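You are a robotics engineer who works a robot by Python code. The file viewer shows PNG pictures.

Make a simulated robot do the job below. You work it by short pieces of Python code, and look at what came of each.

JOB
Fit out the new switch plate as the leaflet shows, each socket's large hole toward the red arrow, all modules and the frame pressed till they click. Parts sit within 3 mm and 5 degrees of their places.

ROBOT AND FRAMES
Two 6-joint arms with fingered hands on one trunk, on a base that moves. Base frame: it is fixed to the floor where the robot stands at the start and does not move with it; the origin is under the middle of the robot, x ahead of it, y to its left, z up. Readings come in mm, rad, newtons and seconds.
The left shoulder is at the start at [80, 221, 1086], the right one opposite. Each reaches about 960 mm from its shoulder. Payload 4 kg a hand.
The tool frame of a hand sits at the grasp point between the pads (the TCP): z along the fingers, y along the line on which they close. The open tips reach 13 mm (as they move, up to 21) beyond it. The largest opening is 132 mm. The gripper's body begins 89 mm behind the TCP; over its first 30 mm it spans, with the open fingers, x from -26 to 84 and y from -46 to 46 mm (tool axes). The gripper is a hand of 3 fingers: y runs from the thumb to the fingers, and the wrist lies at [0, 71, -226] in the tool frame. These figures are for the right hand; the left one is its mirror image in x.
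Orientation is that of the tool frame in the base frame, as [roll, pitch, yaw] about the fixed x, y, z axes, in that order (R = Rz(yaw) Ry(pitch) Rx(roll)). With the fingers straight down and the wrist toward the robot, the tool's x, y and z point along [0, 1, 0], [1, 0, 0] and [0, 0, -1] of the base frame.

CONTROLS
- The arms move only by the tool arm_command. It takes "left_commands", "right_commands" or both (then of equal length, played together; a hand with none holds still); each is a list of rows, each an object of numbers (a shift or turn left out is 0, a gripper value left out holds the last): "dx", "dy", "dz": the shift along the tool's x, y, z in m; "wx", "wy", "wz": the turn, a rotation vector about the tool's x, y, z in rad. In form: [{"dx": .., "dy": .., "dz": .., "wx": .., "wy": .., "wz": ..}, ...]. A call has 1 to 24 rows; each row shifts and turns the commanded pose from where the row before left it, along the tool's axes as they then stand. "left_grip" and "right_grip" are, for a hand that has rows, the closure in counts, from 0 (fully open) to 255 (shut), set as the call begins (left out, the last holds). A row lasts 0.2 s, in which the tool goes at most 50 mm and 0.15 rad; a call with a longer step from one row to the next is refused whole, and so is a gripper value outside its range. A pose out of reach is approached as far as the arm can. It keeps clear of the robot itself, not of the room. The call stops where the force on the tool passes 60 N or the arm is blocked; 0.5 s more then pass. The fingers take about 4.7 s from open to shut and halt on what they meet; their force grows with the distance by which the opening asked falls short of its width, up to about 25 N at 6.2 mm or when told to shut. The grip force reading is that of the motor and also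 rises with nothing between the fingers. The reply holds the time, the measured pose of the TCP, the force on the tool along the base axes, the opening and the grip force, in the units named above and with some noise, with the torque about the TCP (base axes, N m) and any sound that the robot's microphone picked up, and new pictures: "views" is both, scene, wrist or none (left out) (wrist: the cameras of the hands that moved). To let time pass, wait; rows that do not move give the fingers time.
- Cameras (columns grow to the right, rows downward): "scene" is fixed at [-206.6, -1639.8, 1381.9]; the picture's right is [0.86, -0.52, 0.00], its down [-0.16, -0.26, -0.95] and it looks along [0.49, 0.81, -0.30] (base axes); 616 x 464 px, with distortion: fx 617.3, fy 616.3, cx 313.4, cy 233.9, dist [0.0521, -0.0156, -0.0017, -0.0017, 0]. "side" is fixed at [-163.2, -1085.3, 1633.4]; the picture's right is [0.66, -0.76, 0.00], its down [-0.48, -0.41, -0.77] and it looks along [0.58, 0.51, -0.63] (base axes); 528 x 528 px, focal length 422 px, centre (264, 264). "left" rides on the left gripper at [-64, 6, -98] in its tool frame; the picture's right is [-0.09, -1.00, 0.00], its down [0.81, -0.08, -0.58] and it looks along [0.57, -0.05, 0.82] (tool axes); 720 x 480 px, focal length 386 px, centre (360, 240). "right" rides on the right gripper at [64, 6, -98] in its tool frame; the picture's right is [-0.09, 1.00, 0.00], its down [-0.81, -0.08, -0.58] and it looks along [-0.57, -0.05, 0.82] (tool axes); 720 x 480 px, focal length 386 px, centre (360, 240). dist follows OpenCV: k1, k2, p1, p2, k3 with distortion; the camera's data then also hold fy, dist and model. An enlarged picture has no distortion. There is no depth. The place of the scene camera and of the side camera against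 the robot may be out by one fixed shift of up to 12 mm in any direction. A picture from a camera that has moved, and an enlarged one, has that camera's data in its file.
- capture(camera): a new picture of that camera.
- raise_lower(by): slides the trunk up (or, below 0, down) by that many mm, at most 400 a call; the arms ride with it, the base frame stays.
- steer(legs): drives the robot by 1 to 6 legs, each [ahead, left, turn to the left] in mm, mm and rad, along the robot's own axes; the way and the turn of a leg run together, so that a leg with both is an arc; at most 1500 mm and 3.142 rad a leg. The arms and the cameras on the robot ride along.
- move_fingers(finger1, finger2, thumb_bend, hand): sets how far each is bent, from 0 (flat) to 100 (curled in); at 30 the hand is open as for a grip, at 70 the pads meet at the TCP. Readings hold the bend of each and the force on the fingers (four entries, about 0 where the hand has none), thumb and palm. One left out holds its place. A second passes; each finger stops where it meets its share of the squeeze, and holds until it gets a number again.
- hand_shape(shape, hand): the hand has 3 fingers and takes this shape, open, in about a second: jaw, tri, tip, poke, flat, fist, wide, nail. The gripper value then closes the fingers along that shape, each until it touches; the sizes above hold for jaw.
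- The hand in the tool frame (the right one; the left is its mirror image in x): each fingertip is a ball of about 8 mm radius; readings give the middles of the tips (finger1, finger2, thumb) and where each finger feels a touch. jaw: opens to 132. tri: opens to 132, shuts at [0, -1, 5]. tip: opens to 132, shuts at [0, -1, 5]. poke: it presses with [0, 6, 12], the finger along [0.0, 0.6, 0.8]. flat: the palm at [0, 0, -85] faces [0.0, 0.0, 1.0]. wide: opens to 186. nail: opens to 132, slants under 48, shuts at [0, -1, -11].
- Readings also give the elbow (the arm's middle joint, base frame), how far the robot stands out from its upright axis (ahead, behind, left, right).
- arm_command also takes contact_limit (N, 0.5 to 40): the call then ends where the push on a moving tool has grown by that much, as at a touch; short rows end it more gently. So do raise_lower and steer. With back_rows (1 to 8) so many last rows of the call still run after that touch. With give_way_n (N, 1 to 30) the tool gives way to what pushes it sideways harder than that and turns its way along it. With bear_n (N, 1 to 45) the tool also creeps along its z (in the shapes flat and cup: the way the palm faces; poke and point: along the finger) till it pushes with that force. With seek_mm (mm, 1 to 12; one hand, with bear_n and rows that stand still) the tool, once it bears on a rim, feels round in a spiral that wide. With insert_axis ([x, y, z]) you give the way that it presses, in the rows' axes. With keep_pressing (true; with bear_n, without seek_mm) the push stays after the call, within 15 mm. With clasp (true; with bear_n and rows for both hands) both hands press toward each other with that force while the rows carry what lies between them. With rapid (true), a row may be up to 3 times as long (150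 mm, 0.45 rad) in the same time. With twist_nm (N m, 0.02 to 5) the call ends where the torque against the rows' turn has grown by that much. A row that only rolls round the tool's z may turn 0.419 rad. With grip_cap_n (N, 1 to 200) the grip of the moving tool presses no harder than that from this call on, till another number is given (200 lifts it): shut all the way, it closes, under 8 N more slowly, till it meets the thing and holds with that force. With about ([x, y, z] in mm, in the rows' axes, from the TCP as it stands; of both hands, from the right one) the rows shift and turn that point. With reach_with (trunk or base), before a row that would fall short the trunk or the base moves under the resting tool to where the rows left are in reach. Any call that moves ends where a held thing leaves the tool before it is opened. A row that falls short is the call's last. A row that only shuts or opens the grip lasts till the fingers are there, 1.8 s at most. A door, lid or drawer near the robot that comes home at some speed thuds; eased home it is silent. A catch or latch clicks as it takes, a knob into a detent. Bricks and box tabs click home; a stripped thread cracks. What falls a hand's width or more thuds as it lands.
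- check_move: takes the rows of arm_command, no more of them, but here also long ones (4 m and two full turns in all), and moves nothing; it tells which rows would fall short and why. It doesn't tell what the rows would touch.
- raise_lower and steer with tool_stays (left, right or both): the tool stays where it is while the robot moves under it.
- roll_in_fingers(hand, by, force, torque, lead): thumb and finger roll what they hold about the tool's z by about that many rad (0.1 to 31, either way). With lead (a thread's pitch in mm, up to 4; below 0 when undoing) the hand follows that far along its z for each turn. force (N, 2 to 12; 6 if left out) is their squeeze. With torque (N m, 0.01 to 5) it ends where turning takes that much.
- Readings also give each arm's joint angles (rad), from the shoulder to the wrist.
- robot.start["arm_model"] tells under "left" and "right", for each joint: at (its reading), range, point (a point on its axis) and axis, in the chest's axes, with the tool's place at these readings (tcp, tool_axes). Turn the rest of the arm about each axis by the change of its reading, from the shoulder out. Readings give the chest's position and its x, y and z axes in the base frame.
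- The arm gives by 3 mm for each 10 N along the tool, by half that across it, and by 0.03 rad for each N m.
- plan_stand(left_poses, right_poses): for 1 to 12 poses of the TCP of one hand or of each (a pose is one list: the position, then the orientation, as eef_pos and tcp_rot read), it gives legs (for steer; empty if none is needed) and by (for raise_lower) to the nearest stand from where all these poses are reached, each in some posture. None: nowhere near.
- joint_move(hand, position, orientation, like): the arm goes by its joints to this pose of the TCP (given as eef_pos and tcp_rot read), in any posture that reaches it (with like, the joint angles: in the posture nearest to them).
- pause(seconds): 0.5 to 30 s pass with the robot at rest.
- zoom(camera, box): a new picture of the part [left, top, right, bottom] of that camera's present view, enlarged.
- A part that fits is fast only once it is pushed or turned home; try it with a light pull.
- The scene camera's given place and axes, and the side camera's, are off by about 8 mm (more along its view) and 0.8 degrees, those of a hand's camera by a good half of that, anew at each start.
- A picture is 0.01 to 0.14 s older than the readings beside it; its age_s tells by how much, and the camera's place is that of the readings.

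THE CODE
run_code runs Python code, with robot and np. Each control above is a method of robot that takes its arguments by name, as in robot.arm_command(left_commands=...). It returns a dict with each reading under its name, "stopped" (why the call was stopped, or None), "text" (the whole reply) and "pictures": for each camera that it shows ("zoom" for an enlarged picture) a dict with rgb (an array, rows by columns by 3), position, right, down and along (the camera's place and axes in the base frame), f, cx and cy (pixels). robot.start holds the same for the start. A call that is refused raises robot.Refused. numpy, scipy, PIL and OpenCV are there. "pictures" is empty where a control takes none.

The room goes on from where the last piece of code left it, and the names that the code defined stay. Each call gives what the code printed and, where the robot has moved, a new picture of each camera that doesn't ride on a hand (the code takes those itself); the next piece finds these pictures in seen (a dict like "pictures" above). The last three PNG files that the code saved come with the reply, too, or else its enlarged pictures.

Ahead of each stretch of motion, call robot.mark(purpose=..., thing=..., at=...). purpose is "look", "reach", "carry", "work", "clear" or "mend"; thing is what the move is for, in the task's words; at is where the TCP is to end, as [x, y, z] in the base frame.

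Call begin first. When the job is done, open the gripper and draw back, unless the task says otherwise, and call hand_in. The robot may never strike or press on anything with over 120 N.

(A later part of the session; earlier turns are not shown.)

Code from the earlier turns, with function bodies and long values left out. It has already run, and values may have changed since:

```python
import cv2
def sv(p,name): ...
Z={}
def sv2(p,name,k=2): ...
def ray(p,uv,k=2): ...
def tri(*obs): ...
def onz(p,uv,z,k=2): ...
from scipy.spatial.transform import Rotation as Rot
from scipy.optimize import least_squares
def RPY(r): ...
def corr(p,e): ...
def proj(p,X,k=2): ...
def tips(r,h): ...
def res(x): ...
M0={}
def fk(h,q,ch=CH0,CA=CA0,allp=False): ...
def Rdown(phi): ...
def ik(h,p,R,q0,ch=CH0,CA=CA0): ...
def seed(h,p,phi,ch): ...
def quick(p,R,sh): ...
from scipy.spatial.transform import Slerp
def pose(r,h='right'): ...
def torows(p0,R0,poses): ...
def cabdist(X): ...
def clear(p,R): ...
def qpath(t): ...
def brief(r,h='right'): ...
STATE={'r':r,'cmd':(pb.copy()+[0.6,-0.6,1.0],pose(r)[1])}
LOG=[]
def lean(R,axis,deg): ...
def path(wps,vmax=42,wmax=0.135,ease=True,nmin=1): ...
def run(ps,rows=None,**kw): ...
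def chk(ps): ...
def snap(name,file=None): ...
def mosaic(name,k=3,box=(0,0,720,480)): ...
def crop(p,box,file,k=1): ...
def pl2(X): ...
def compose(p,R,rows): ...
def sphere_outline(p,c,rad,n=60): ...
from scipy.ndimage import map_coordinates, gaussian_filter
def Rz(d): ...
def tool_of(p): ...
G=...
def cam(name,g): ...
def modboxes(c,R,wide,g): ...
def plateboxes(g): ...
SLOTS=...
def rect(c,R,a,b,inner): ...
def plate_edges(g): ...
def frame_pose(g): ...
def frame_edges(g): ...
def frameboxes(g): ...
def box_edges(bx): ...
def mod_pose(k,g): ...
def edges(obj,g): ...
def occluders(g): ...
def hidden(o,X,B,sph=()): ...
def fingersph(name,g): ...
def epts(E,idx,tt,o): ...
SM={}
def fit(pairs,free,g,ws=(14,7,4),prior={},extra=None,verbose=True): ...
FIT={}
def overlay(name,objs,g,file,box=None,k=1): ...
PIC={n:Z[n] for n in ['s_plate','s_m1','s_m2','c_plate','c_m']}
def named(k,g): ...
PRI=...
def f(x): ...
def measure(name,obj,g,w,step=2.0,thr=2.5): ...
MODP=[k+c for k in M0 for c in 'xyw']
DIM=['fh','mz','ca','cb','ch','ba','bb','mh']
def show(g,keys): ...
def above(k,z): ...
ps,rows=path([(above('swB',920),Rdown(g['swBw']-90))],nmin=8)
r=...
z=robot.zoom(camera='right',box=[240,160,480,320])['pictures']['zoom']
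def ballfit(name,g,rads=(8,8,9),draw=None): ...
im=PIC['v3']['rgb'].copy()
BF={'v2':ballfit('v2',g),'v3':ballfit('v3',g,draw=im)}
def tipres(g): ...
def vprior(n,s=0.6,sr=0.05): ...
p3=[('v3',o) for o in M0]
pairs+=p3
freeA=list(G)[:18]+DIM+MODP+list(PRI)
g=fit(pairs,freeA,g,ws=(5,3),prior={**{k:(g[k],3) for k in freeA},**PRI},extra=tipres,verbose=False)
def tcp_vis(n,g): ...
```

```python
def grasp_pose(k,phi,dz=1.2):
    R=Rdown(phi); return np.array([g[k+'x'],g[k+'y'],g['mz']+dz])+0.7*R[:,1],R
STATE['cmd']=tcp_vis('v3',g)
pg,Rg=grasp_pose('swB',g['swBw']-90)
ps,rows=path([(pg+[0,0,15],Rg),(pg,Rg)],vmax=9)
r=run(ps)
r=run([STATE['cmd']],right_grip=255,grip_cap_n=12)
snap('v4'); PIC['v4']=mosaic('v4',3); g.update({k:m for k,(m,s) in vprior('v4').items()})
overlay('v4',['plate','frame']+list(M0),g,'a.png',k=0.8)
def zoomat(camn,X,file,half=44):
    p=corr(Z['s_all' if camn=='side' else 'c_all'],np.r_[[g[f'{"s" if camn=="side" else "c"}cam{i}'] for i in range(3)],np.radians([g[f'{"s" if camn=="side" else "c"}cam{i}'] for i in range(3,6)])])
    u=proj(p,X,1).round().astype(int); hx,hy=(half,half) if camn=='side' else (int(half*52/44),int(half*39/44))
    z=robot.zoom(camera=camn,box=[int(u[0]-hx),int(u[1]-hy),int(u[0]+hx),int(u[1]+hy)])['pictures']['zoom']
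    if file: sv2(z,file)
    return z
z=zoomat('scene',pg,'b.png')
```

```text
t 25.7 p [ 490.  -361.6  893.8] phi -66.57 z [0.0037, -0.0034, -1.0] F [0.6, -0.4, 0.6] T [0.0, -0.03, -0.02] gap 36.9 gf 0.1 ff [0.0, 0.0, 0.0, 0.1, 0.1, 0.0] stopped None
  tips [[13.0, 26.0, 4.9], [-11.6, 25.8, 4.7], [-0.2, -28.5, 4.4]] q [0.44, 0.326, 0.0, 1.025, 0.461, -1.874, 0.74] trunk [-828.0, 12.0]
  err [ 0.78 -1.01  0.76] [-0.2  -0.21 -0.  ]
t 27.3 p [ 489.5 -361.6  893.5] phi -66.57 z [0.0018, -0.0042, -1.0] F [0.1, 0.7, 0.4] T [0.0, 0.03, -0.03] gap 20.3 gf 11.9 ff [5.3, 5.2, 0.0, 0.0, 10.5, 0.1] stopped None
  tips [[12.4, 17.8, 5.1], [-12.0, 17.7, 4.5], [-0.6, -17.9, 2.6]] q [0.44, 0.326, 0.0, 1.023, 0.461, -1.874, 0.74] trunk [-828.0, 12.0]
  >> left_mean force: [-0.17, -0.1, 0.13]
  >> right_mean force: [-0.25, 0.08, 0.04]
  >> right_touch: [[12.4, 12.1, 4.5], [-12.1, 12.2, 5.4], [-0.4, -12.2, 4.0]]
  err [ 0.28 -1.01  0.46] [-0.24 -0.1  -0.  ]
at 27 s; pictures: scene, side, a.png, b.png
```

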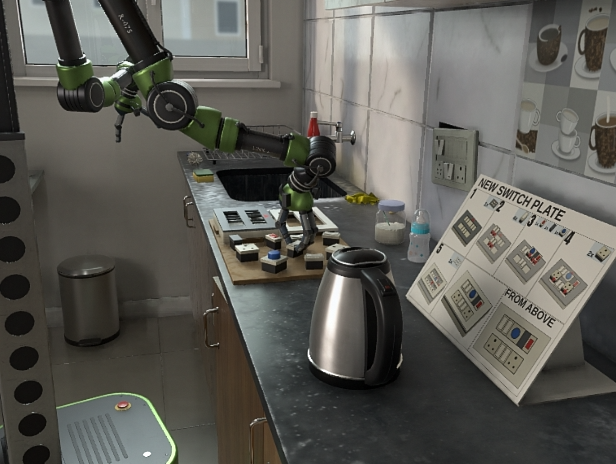

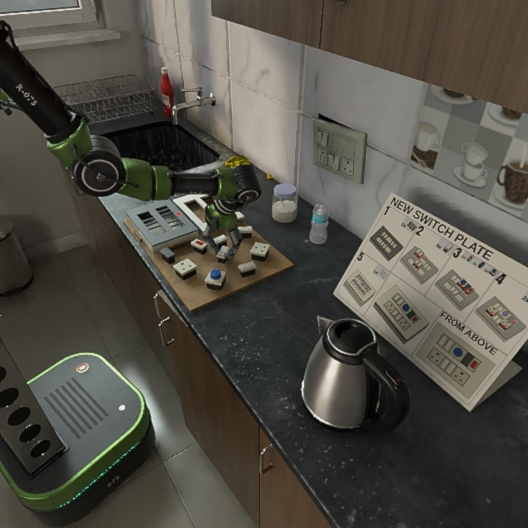

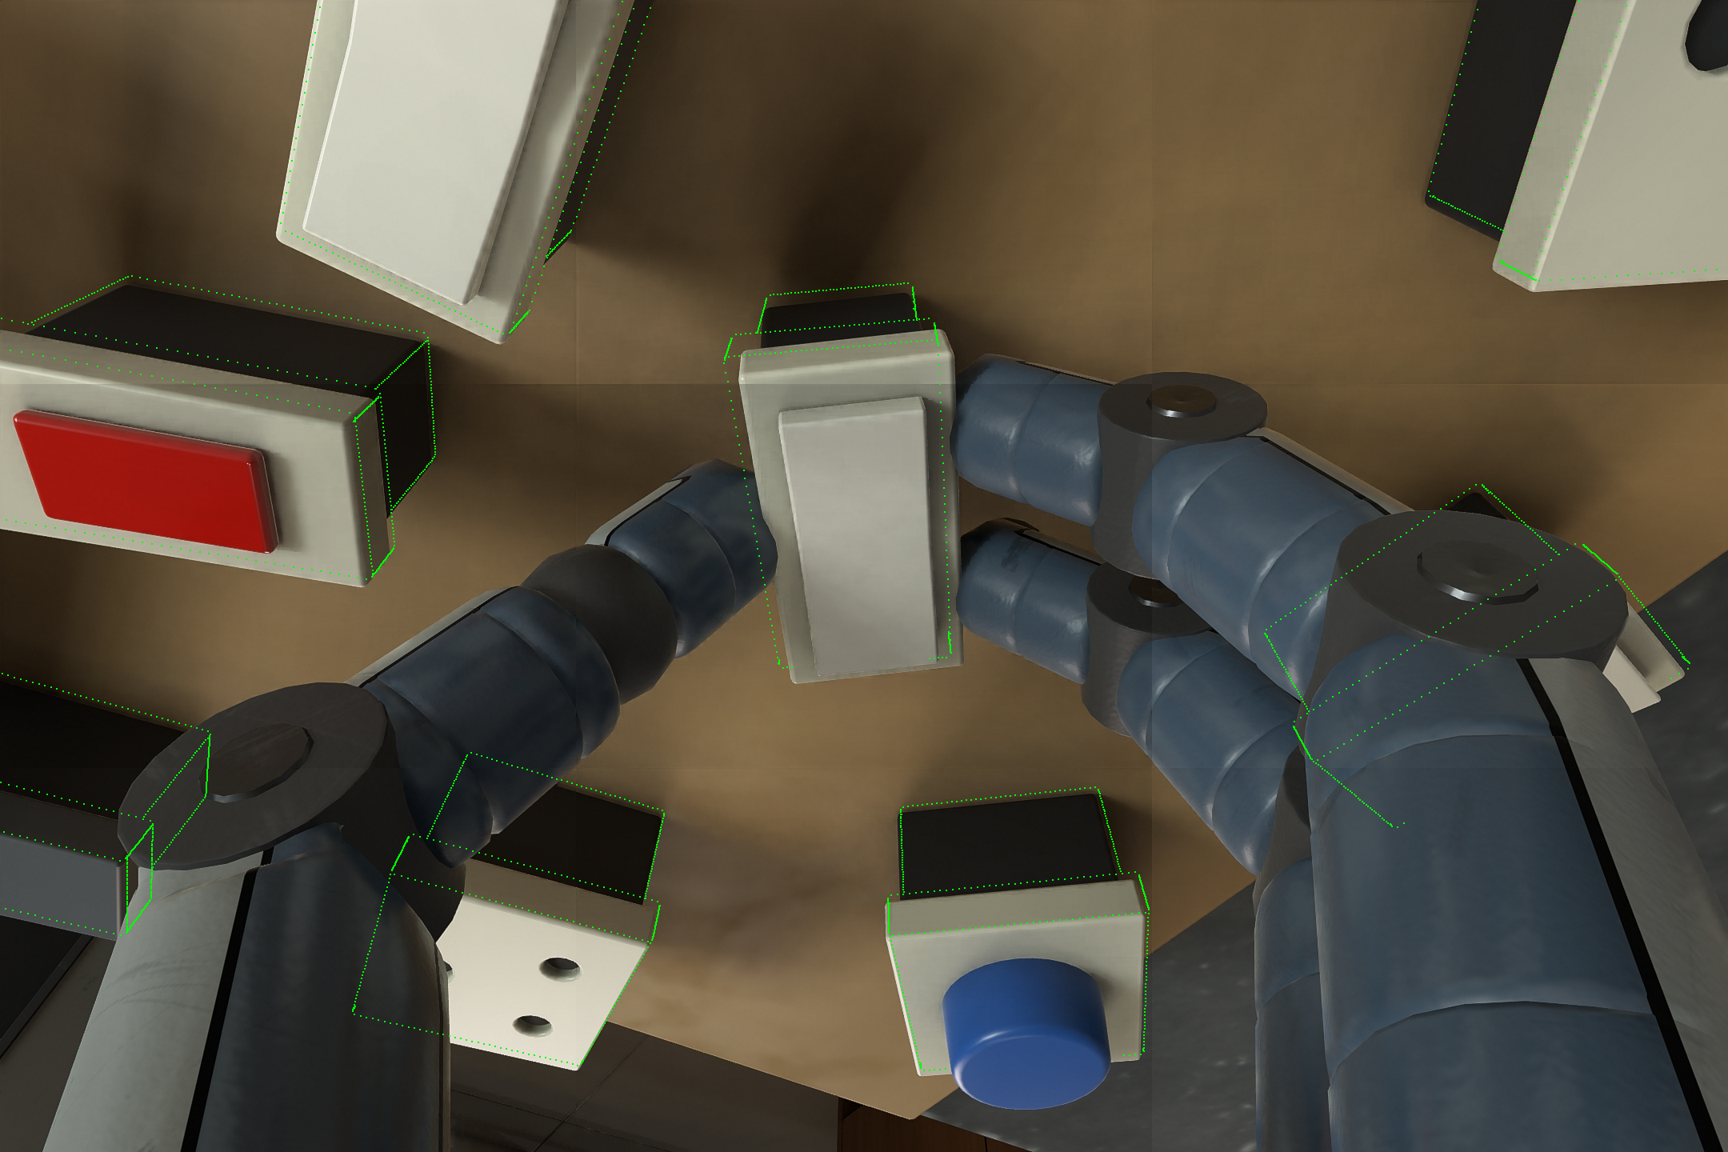

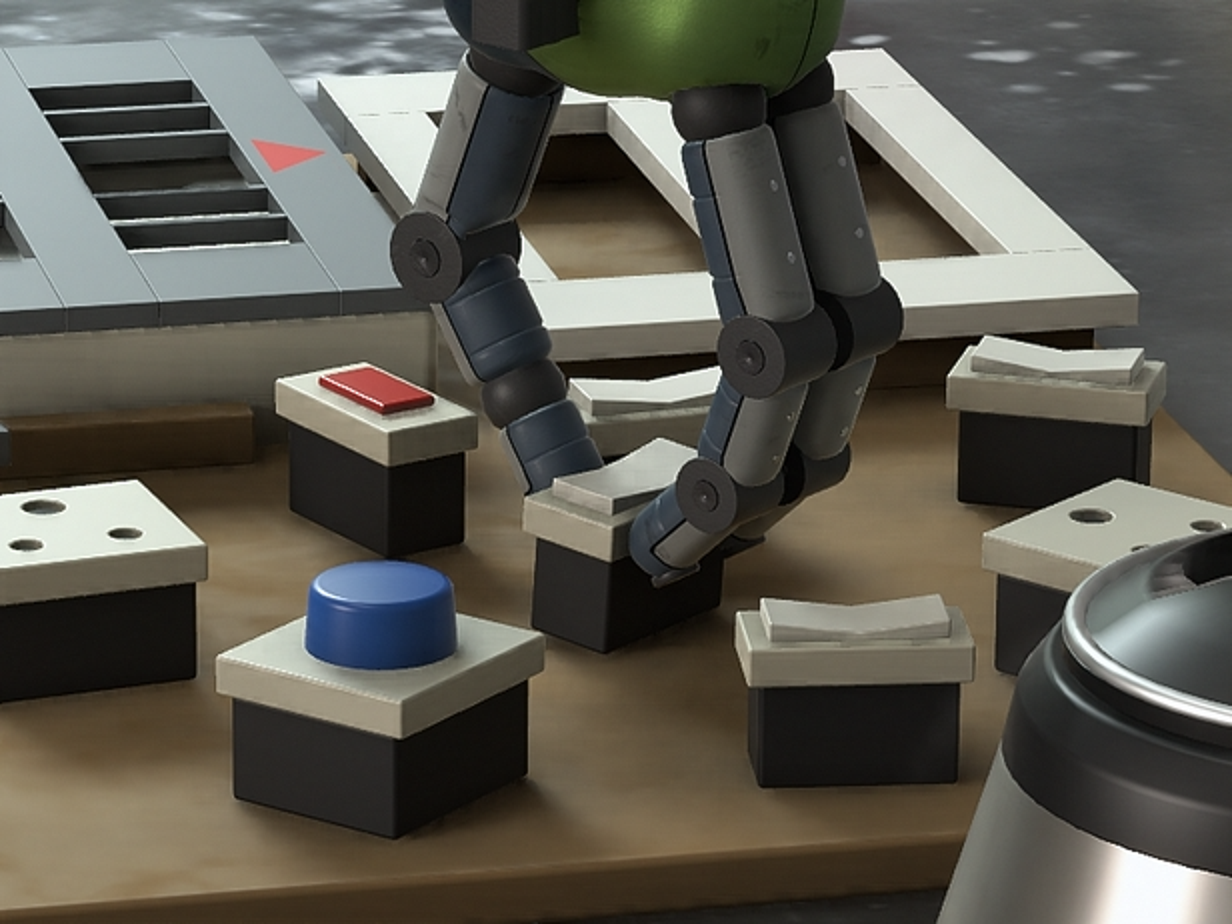

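```python
def fingersph(name,g):
    p=PIC[name]; p=PIC[p['with']] if 'with' in p else p
    if 'tcp' not in p: return []
    t,R=tool_of(p); S=[]
    for tp in p['tips']:
        s=np.sign(tp[1]); a=np.array(tp); y=abs(tp[1]); d=np.array([tp[0],s*min(0.68*y+21,y+17),-11-0.06*y]); b=np.array([tp[0],s*(0.25*y+40),-42]); c=np.array([tp[0],s*33,-85])
        for x in np.linspace(0,1,7): S+=[(t+R@(a+(d-a)*x),10+2.5*x),(t+R@(d+(b-d)*x),12+3*x),(t+R@(b+(c-b)*x),15)]
    if 'with' in PIC[name]: S+=[(t+R@[0,0,-115],52),(t+R@[66,6,-112],24)]
    return S
def mod6(k): return [k+c for c in ['x','y','z','rx','ry','w']]
def setmod(k,c,R,g):
    zc=R[:,2]; ax=np.cross([0,0,1],zc); ax*=np.arcsin(np.linalg.norm(ax))/(np.linalg.norm(ax)+1e-12); R2=Rot.from_rotvec(-ax).as_matrix()@R
    g.update(zip(mod6(k),[*c,*np.degrees(ax[:2]),np.degrees(np.arctan2(R2[1,0],R2[0,0]))]))
def fixedviews(n,X):
    for c,cn in (('s','side'),('c','scene')):
        z=dict(zoomat(cn,X,None)); z['with']=n; PIC[c+'_'+n]=z; SM.pop(c+'_'+n,None)
    return ['s_'+n,'c_'+n]
def inhand(k,n,g):
    t,R=tcp_vis(n,g); c,Rm=mod_pose(k,g); ih=(R.T@(c-t),R.T@Rm)
    print('in hand',ih[0],'axes x',np.round(ih[1][:,0],3).tolist(),'z',np.round(ih[1][:,2],3).tolist()); return ih
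n='v4'; k='swB'
g=fit([(n,o) for o in M0 if o!=k],list(vprior(n)),g,ws=(16,8,3),prior=vprior(n,1,0.1))
fv=fixedviews(n,pg); setmod(k,*mod_pose(k,g),g)
g=fit([(v,k) for v in [n]+fv],mod6(k),g,ws=(24,12,6,3),prior={x:(g[x],4) for x in mod6(k)}); show(g,mod6(k)); print(FIT['sd'])
print(tcp_vis(n,g)[0],STATE['cmd'][0]); IH=inhand(k,n,g)
overlay(n,[k],g,'a.png',(700,300,1400,900),1.5); overlay('s_v4',[k],g,'b.png',k=2)
```

```text
[('v4', 'blank', 32, 0.41), ('v4', 'lamp', 97, 0.19), ('v4', 'sockA', 62, 0.38), ('v4', 'swA', 64, 0.16), ('v4', 'dim', 115, 0.24), ('v4', 'sockB', 43, 0.23)]
[('v4', 'swB', 57, 0.07), ('s_v4', 'swB', 50, 0.21), ('c_v4', 'swB', 63, 0.14)]
{'swBx': 489.86, 'swBy': -362.2, 'swBz': 892.92, 'swBrx': 4.02, 'swBry': 1.48, 'swBw': 23.45}
{'swBx': np.float64(0.062018811283517626), 'swBy': np.float64(0.05255180968263508), 'swBz': np.float64(0.11670631548912394), 'swBrx': np.float64(0.2385804952154693), 'swBry': np.float64(0.20204223248342137), 'swBw': np.float64(0.1618144341501329)}
[ 489.77 -361.81  893.2 ] [ 489.22 -360.59  893.04]
in hand [-0.07  0.4   0.29] axes x [1.0, -0.0, -0.003] z [-0.003, 0.078, -0.997]
at 27 s; pictures: a.png, b.png
```

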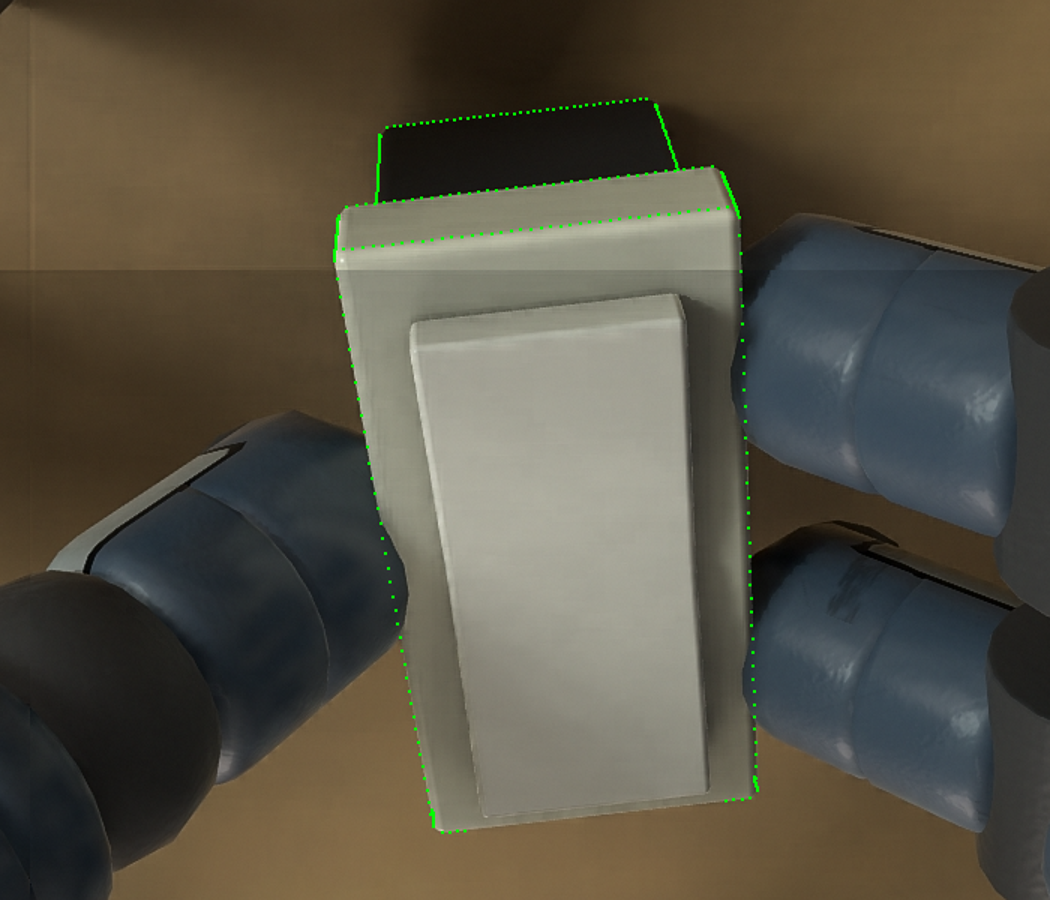

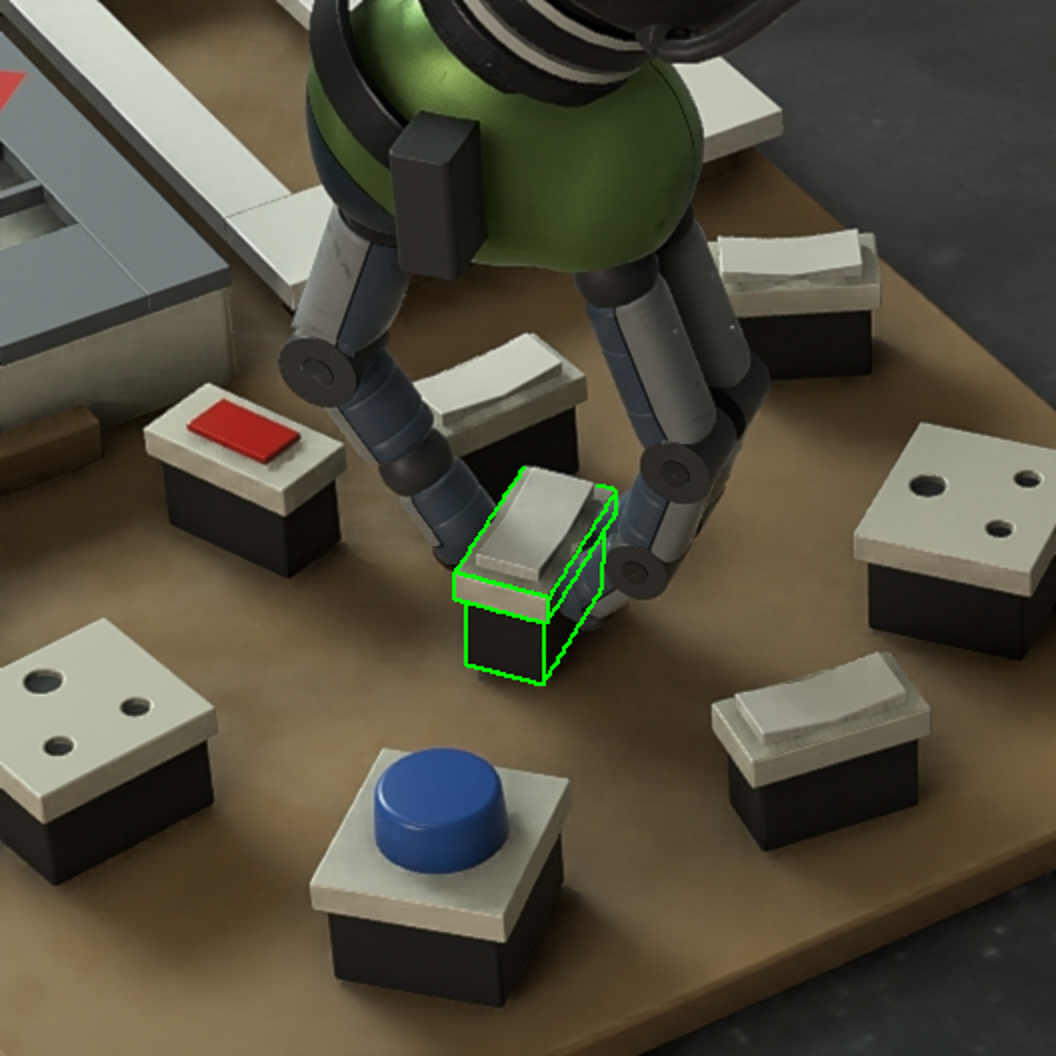

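```python
def slot_pose(s,h,flip=False):
    # module's cap top, with its foot h above the plate
    a,b,w=SLOTS[s]; R=Rz(g['pyaw']); return np.array([g['px'],g['py'],g['pz']+g['mh']+h])+R@[a*g['row'],b*g['pitch'],0],R@Rz(180*flip)
def tcp_for(s,h,ih,flip=False):
    c,Rm=slot_pose(s,h,flip); R=Rm@ih[1].T; return c-R@ih[0],R
def look_held(n,k,ih,others=('plate',),fixed=True,file='a.png'):
    global g
    snap(n); PIC[n]=mosaic(n,3); SM.pop(n,None); g.update({x:m for x,(m,s) in vprior(n).items()})
    def put(): t,R=tcp_vis(n,g); setmod(k,t+R@ih[0],R@ih[1],g)
    put(); g=fit([(n,o) for o in others],list(vprior(n)),g,ws=(14,7,3),prior=vprior(n,1,0.1)); put()
    fv=fixedviews(n,mod_pose(k,g)[0]) if fixed else []
    g=fit([(v,k) for v in [n]+fv],mod6(k),g,ws=(14,7,3),prior={x:(g[x],3) for x in mod6(k)}); show(g,mod6(k))
    t,R=tcp_vis(n,g); print('vis-cmd',t-STATE['cmd'][0],np.degrees(Rot.from_matrix(R@STATE['cmd'][1].T).as_rotvec()))
    if file: overlay(n,list(others)+[k],g,file,(300,0,1860,1100),0.8)
    return inhand(k,n,g)
def slot_err(k,s,flip=False):
    c,R=mod_pose(k,g); c0,R0=slot_pose(s,0,flip); Rp=Rz(g['pyaw'])
    print(k,'vs',s,'top',Rp.T@(c-c0),'foot',Rp.T@(c-R[:,2]*g['mh']-c0+[0,0,g['mh']]),'rot',np.degrees(Rot.from_matrix(Rp.T@R@R0.T@Rp).as_rotvec()))
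STATE['cmd']=tcp_vis('v4',g)
pt_,Rt_=tcp_for('U1',5,IH); p0,R0=STATE['cmd']
robot.mark(purpose='carry',thing='switch module',at=tcp_for('U1',-14,IH)[0].round().tolist())
def blend(R0,R1,t): return Slerp([0,1],Rot.from_matrix([R0,R1]))(t).as_matrix()
def arc(p0,R0,p1,R1,zup,ztop,f0=0.06):
    return [(np.r_[p0[:2],zup],blend(R0,R1,f0)),(np.r_[(p0+(p1-p0)*0.15)[:2],ztop-2],blend(R0,R1,0.28)),(np.r_[(p0+(p1-p0)*0.85)[:2],ztop],blend(R0,R1,0.92)),(p1,R1)]
ps,rows=path(arc(p0,R0,pt_,Rt_,931,946),vmax=36)
print(np.array([x[0] for x in ps]))
if chk(ps):
    r=run(ps); IH=look_held('v5','swB',IH,('plate','frame')); slot_err('swB','U1')
```

```text
[[ 489.77 -361.81  910.94]
 [ 489.77 -361.81  927.23]
 [ 490.39 -353.63  937.25]
 [ 493.02 -319.41  943.81]
 [ 495.66 -284.98  944.61]
 [ 498.65 -246.02  945.2 ]
 [ 501.79 -205.18  945.61]
 [ 504.8  -165.89  945.86]
 [ 507.47 -131.18  945.97]
 [ 509.64 -102.85  946.  ]
 [ 511.3   -81.16  943.47]
 [ 512.56  -64.8   937.89]
 [ 513.59  -51.36  932.96]]
13 rows: every row is in reach cab 224
t 30.5 p [512.5 -49.7 931.3] phi -104.93 z [-0.025, -0.0705, -0.9972] F [0.7, -0.6, 0.8] T [-0.02, -0.01, -0.02] gap 20.6 gf 11.7 ff [5.9, 5.8, 0.1, 0.0, 11.6, 0.0] stopped None
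  tips [[12.4, 17.8, 5.1], [-12.0, 17.7, 4.5], [0.1, -18.1, 4.4]] q [-0.274, 0.15, 0.0, 1.393, 0.56, -1.248, 2.005] trunk [-828.0, 12.0]
  >> right_touch: [[11.9, 12.0, 4.2], [-11.8, 11.4, 5.3], [-0.6, -11.6, 4.0]]
  err [-1.09  1.66 -1.66] [ 0.23  0.14 -0.17]
[('v5', 'plate', 243, 0.37)]
[('v5', 'swB', 57, 0.16), ('s_v5', 'swB', 51, 0.31), ('c_v5', 'swB', 62, 0.26)]
{'swBx': 512.09, 'swBy': -49.51, 'swBz': 931.5, 'swBrx': -0.25, 'swBry': 0.03, 'swBw': -14.89}
vis-cmd [-1.4   2.06 -1.36] [ 0.1   0.1  -0.13]
in hand [-0.03  0.22  0.12] axes x [1.0, 0.0, -0.005] z [-0.005, 0.072, -0.997]
swB vs U1 top [-1.85  1.82  3.79] foot [-1.83  1.69  3.79] rot [-0.24 -0.04 -0.14]
at 31 s; pictures: scene, side, a.png
```

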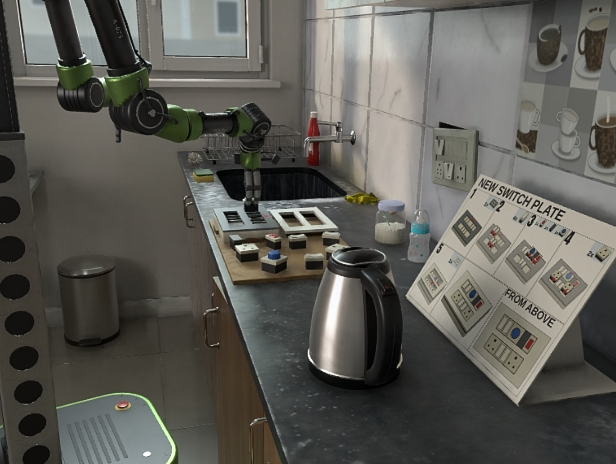

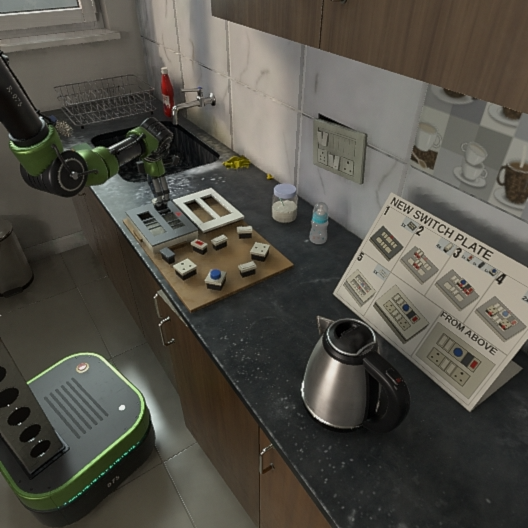

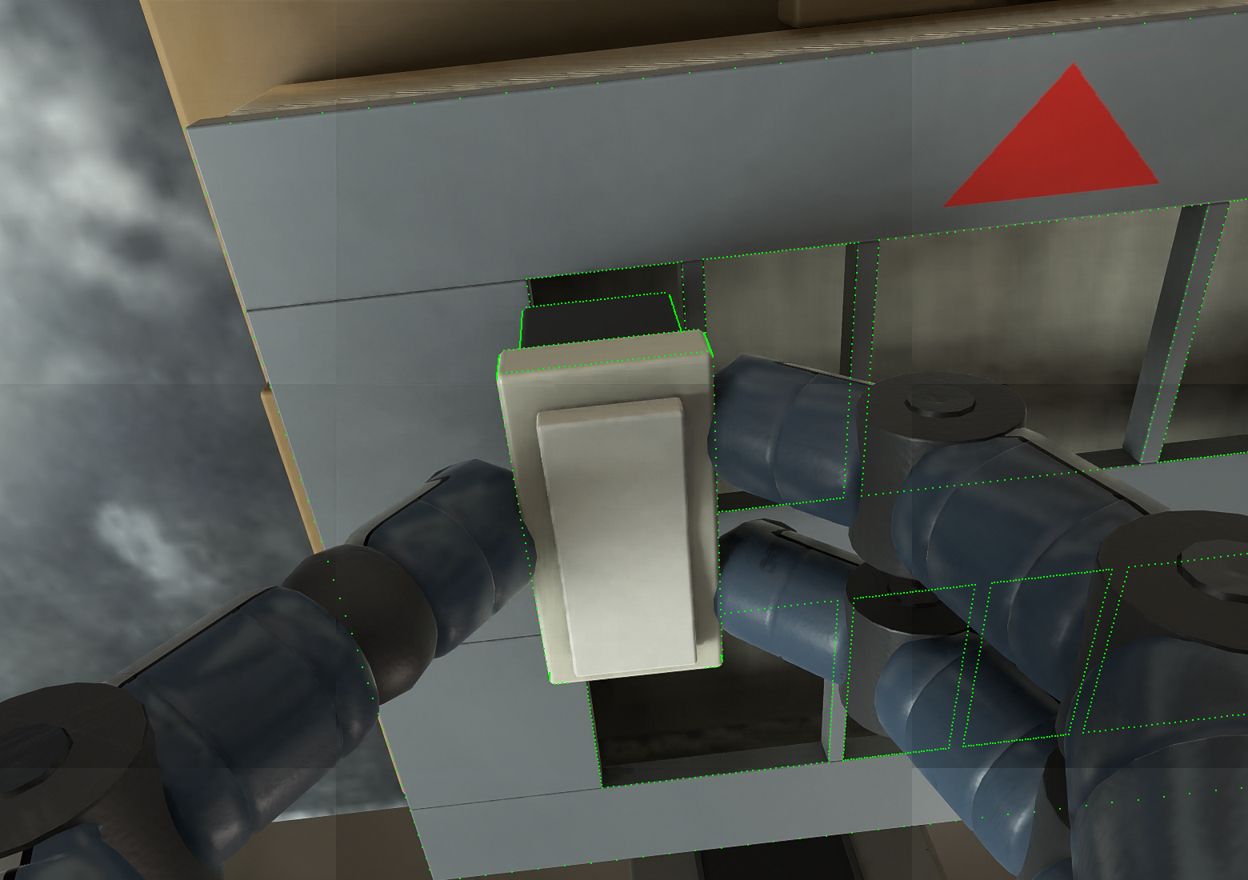

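```python
STATE['cmd']=tcp_vis('v5',g)
ps,rows=path([tcp_for('U1',1.5,IH)],nmin=2)
r=run(ps); IH=look_held('v6','swB',IH); slot_err('swB','U1')
```

```text
t 31.3 p [515.7 -52.6 929.4] phi -104.76 z [-0.0253, -0.0725, -0.9971] F [-0.1, 0.4, -0.2] T [0.0, 0.02, 0.0] gap 20.6 gf 12.1 ff [5.8, 5.7, 0.0, 0.0, 11.5, 0.1] stopped None
  tips [[12.4, 17.8, 5.1], [-12.0, 17.7, 4.5], [0.1, -18.1, 4.4]] q [-0.269, 0.154, 0.0, 1.382, 0.564, -1.244, 1.995] trunk [-828.0, 12.0]
  >> right_touch: [[11.8, 11.9, 4.7], [-11.4, 12.4, 4.8], [-0.9, -12.3, 4.0]]
  err [ 2.19 -1.07  0.09] [-0.23  0.1  -0.  ]
[('v6', 'plate', 236, 0.43)]
[('v6', 'swB', 50, 0.43), ('s_v6', 'swB', 54, 0.89), ('c_v6', 'swB', 57, 0.35)]
{'swBx': 512.61, 'swBy': -50.96, 'swBz': 926.78, 'swBrx': -1.38, 'swBry': -1.83, 'swBw': -15.06}
vis-cmd [0.07 0.2  0.43] [-0.22  0.02 -0.07]
in hand [-1.02 -0.34  2.95] axes x [0.999, 0.007, -0.041] z [-0.042, 0.061, -0.997]
swB vs U1 top [-0.98  0.55 -0.93] foot [ 0.13  0.1  -0.9 ] rot [-0.87 -2.12 -0.3 ]
at 31 s; pictures: scene, side, a.png
```

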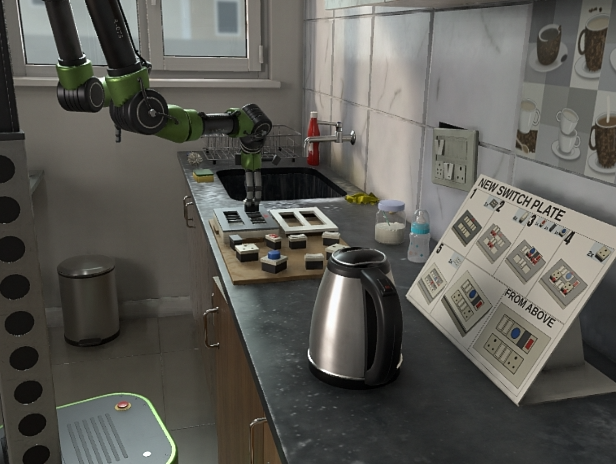

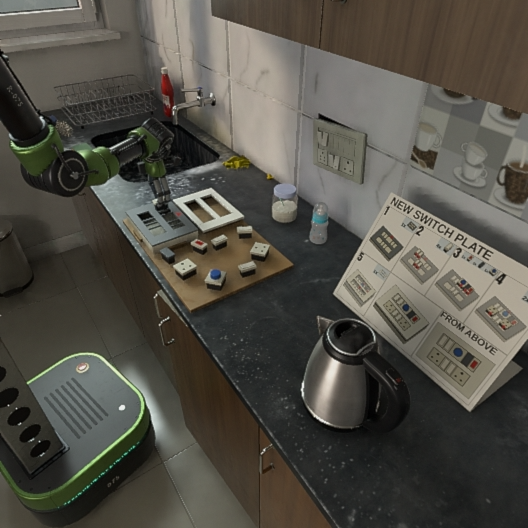

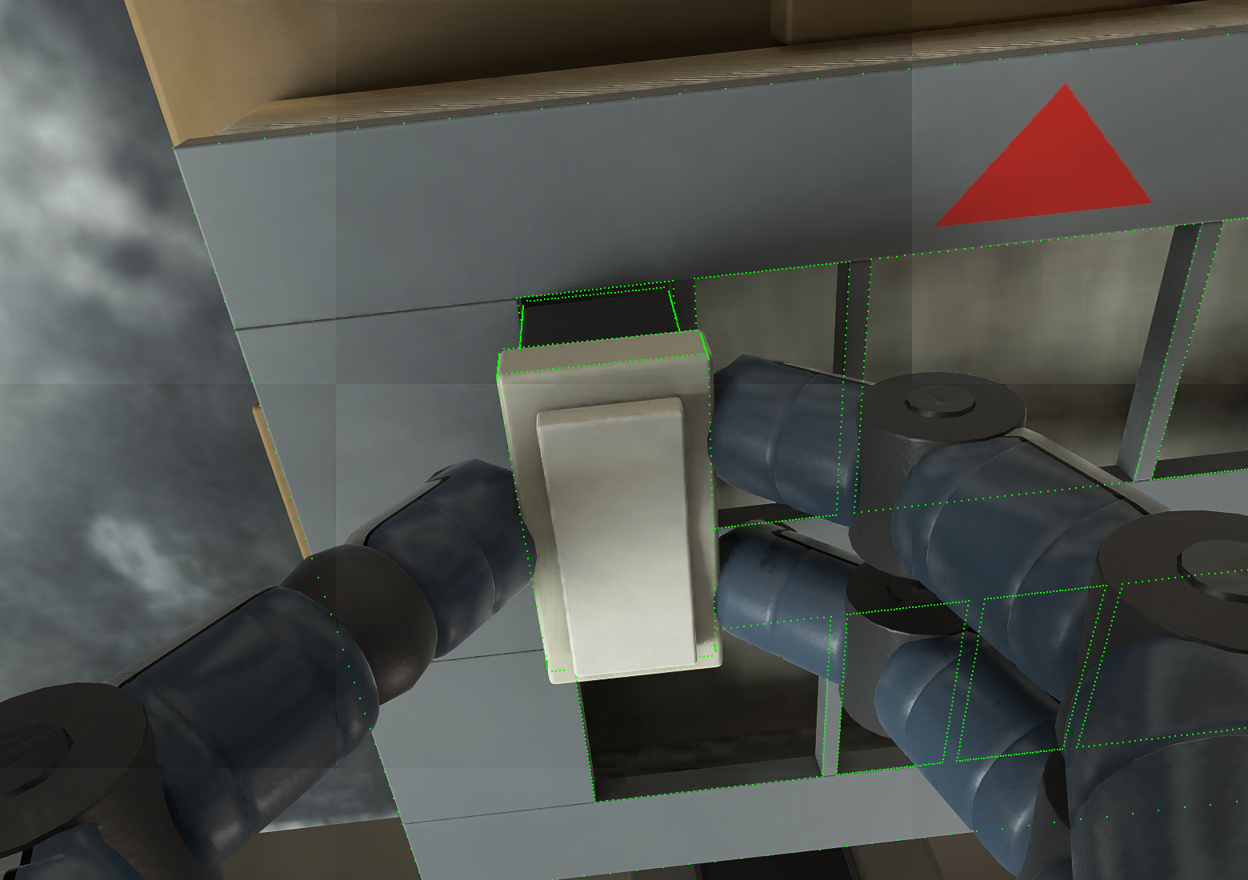

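```python
def Rih(zx,zy,xy=0):
    z=np.array([zx,zy,-np.sqrt(1-zx*zx-zy*zy)]); x=np.array([1,xy,0.]); x-=z*(x@z); x/=np.linalg.norm(x); return np.stack([x,np.cross(z,x),z],1)
IH=(np.array([-0.03,0.25,0.15]),Rih(-0.004,0.073))
t,R=tcp_vis('v6',g); setmod('swB',t+R@IH[0],R@IH[1],g); slot_err('swB','U1')
p0,R0=STATE['cmd']
ps,rows=path([(p0-[0,0,13],R0)],vmax=3.5,ease=False)
r=run(ps,contact_limit=4)
z=zoomat('scene',p0-[0,0,15],'a.png'); z=zoomat('side',p0-[0,0,15],'b.png')
```

```text
swB vs U1 top [0.02 0.18 1.91] foot [0.   0.09 1.91] rot [-0.17  0.04 -0.09]
t 32.7 p [514.9 -52.8 915.6] phi -104.76 z [-0.0253, -0.0725, -0.9971] F [-0.4, -1.0, -0.8] T [0.01, 0.0, 0.0] gap 20.5 gf 11.9 ff [5.8, 5.7, 0.0, 0.0, 11.4, 0.0] stopped None
  tips [[12.2, 17.4, 5.4], [-12.1, 16.7, 4.6], [0.1, -18.1, 4.4]] q [-0.269, 0.159, 0.0, 1.337, 0.572, -1.211, 1.972] trunk [-828.0, 12.0]
  >> right_touch: [[11.8, 12.2, 4.4], [-11.8, 11.9, 5.4], [-0.7, -12.0, 4.6]]
  err [ 1.39 -1.27 -0.71] [-0.23  0.1  -0.  ]
at 33 s; pictures: scene, side, a.png, b.png
```

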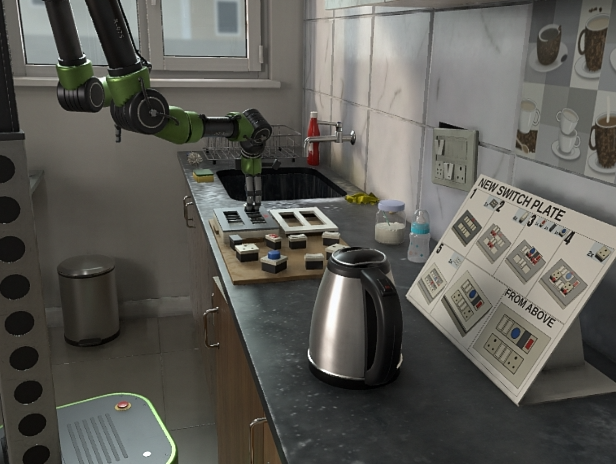

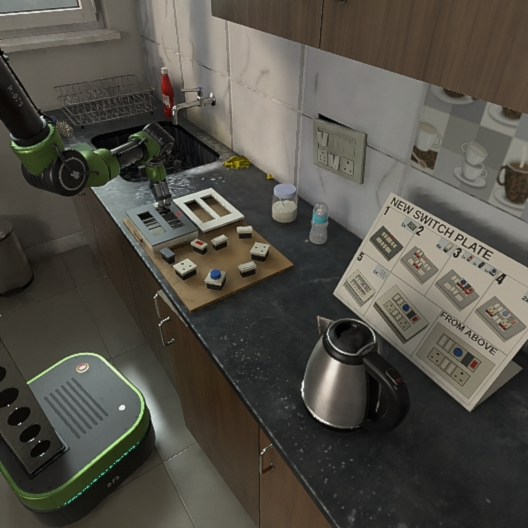

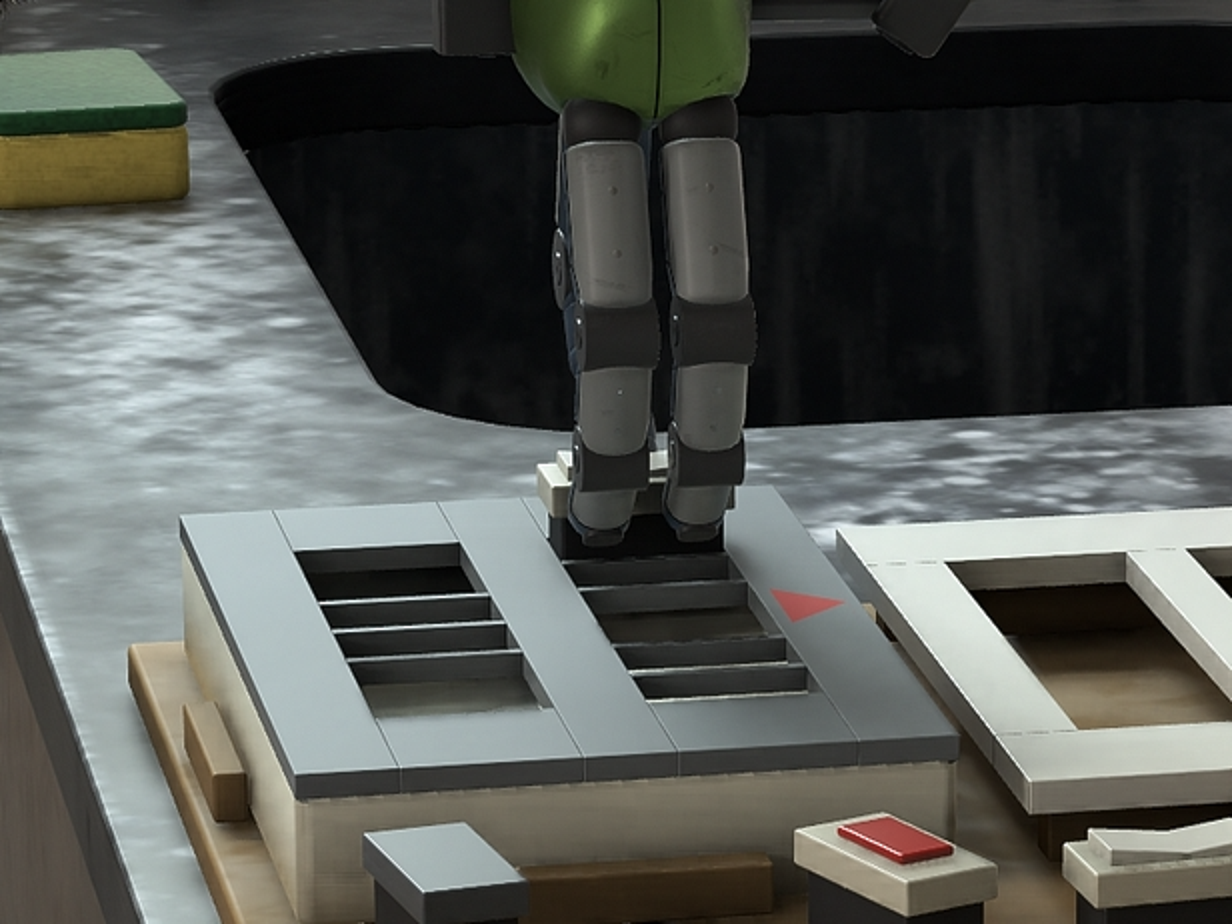

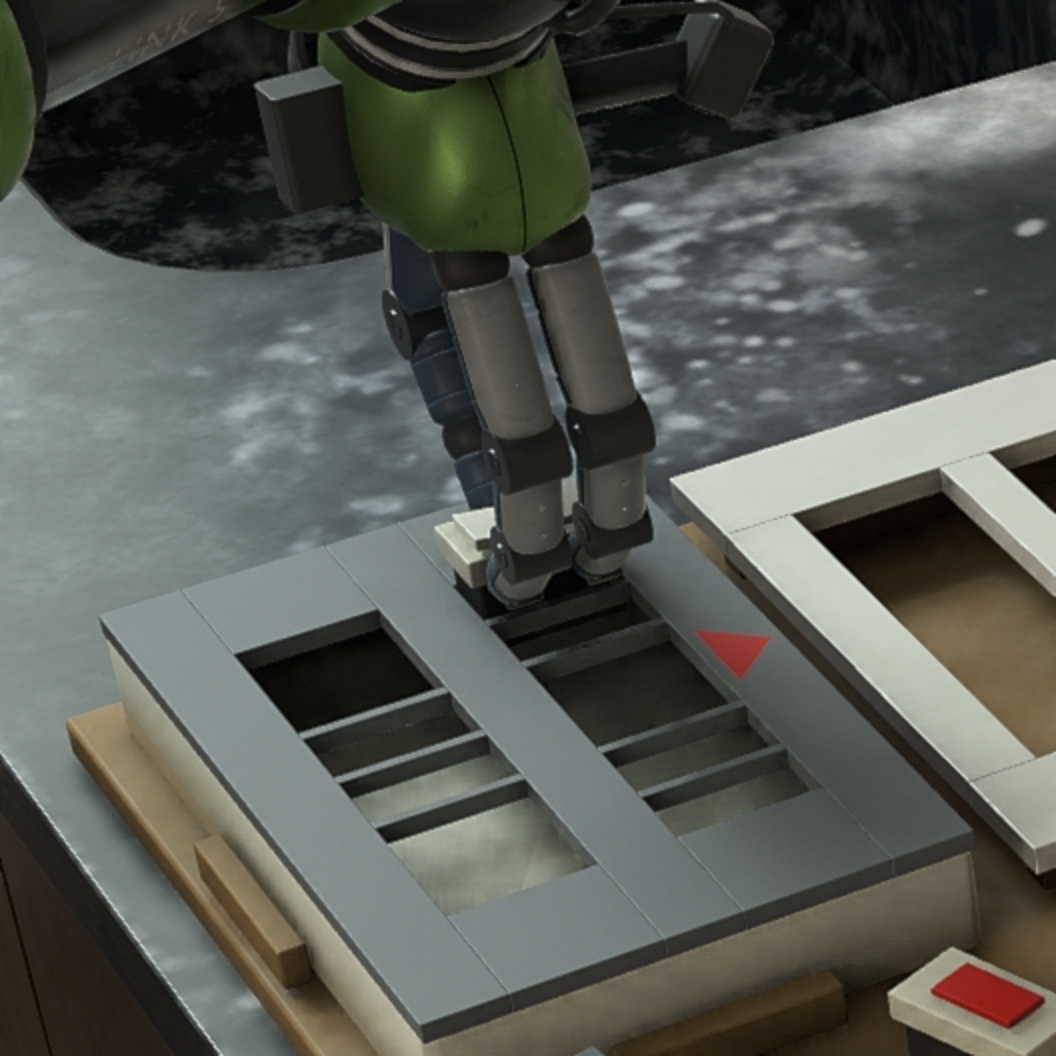

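```python
r=run([STATE['cmd']],right_grip=197)
def look_seated(n,k,s,flip=False,others=('plate',),file='a.png',hs=(-22,-20,-18,-16,-14,-12)):
    global g
    snap(n); PIC[n]=mosaic(n,3); SM.pop(n,None); g.update({x:m for x,(m,s_) in vprior(n).items()})
    setmod(k,*slot_pose(s,-18,flip),g)
    g=fit([(n,o) for o in others],list(vprior(n)),g,ws=(14,7,3),prior=vprior(n,1,0.1))
    fv=fixedviews(n,mod_pose(k,g)[0]); best=[]
    for h in hs:
        gg=dict(g); setmod(k,*slot_pose(s,h,flip),gg); pr={x:(gg[x],sd) for x,sd in zip(mod6(k),(.6,.6,2,1.5,1.5,1))}
        gg=fit([(v,k) for v in [n]+fv],mod6(k),gg,ws=(9,5,3),prior=pr,verbose=False)
        sc=sum(len(m['idx']) for m in (measure(v,k,gg,1,thr=6) for v in [n]+fv) if m); best.append((sc,h,gg))
    print([(b[0],round(b[2][k+'z']-g['pz']-g['ch'],1)) for b in best]); g=max(best,key=lambda b:b[0])[2]
    slot_err(k,s,flip); print('gap under cap',round(g[k+'z']-g['pz']-g['ch'],2),'vis-cmd',tcp_vis(n,g)[0]-STATE['cmd'][0])
    if file: overlay(n,list(others)+[k],g,file,(300,0,1860,1100),0.8)
look_seated('v7','swB','U1'); sv2(PIC['c_v7'],'b.png')
```

```text
t 33.8 p [514.6 -52.7 915.5] phi -104.76 z [-0.0253, -0.0725, -0.9971] F [0.0, 0.4, 0.6] T [-0.01, 0.02, -0.03] gap 30.0 gf 0.1 ff [0.0, 0.0, 0.0, 0.0, 0.0, 0.0] stopped None
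  tips [[12.1, 23.8, 4.8], [-11.8, 21.6, 5.1], [-0.1, -22.7, 3.3]] q [-0.269, 0.159, 0.0, 1.337, 0.572, -1.211, 1.972] trunk [-828.0, 12.0]
  >> left_mean force: [0.03, 0.01, 0.23]
  >> right_mean force: [0.01, -0.09, -0.22]
  err [ 1.09 -1.17 -0.81] [-0.23  0.1  -0.  ]
[('v7', 'plate', 234, 0.22)]
[(142, np.float64(1.5)), (141, np.float64(1.5)), (141, np.float64(1.5)), (91, np.float64(7.5)), (87, np.float64(8.5)), (88, np.float64(8.6))]
swB vs U1 top [  0.13   0.15 -20.43] foot [  0.19   0.27 -20.43] rot [ 0.23 -0.11  0.3 ]
gap under cap 1.51 vis-cmd [-0.31  0.15  0.25]
at 34 s; pictures: scene, side, a.png, b.png
```

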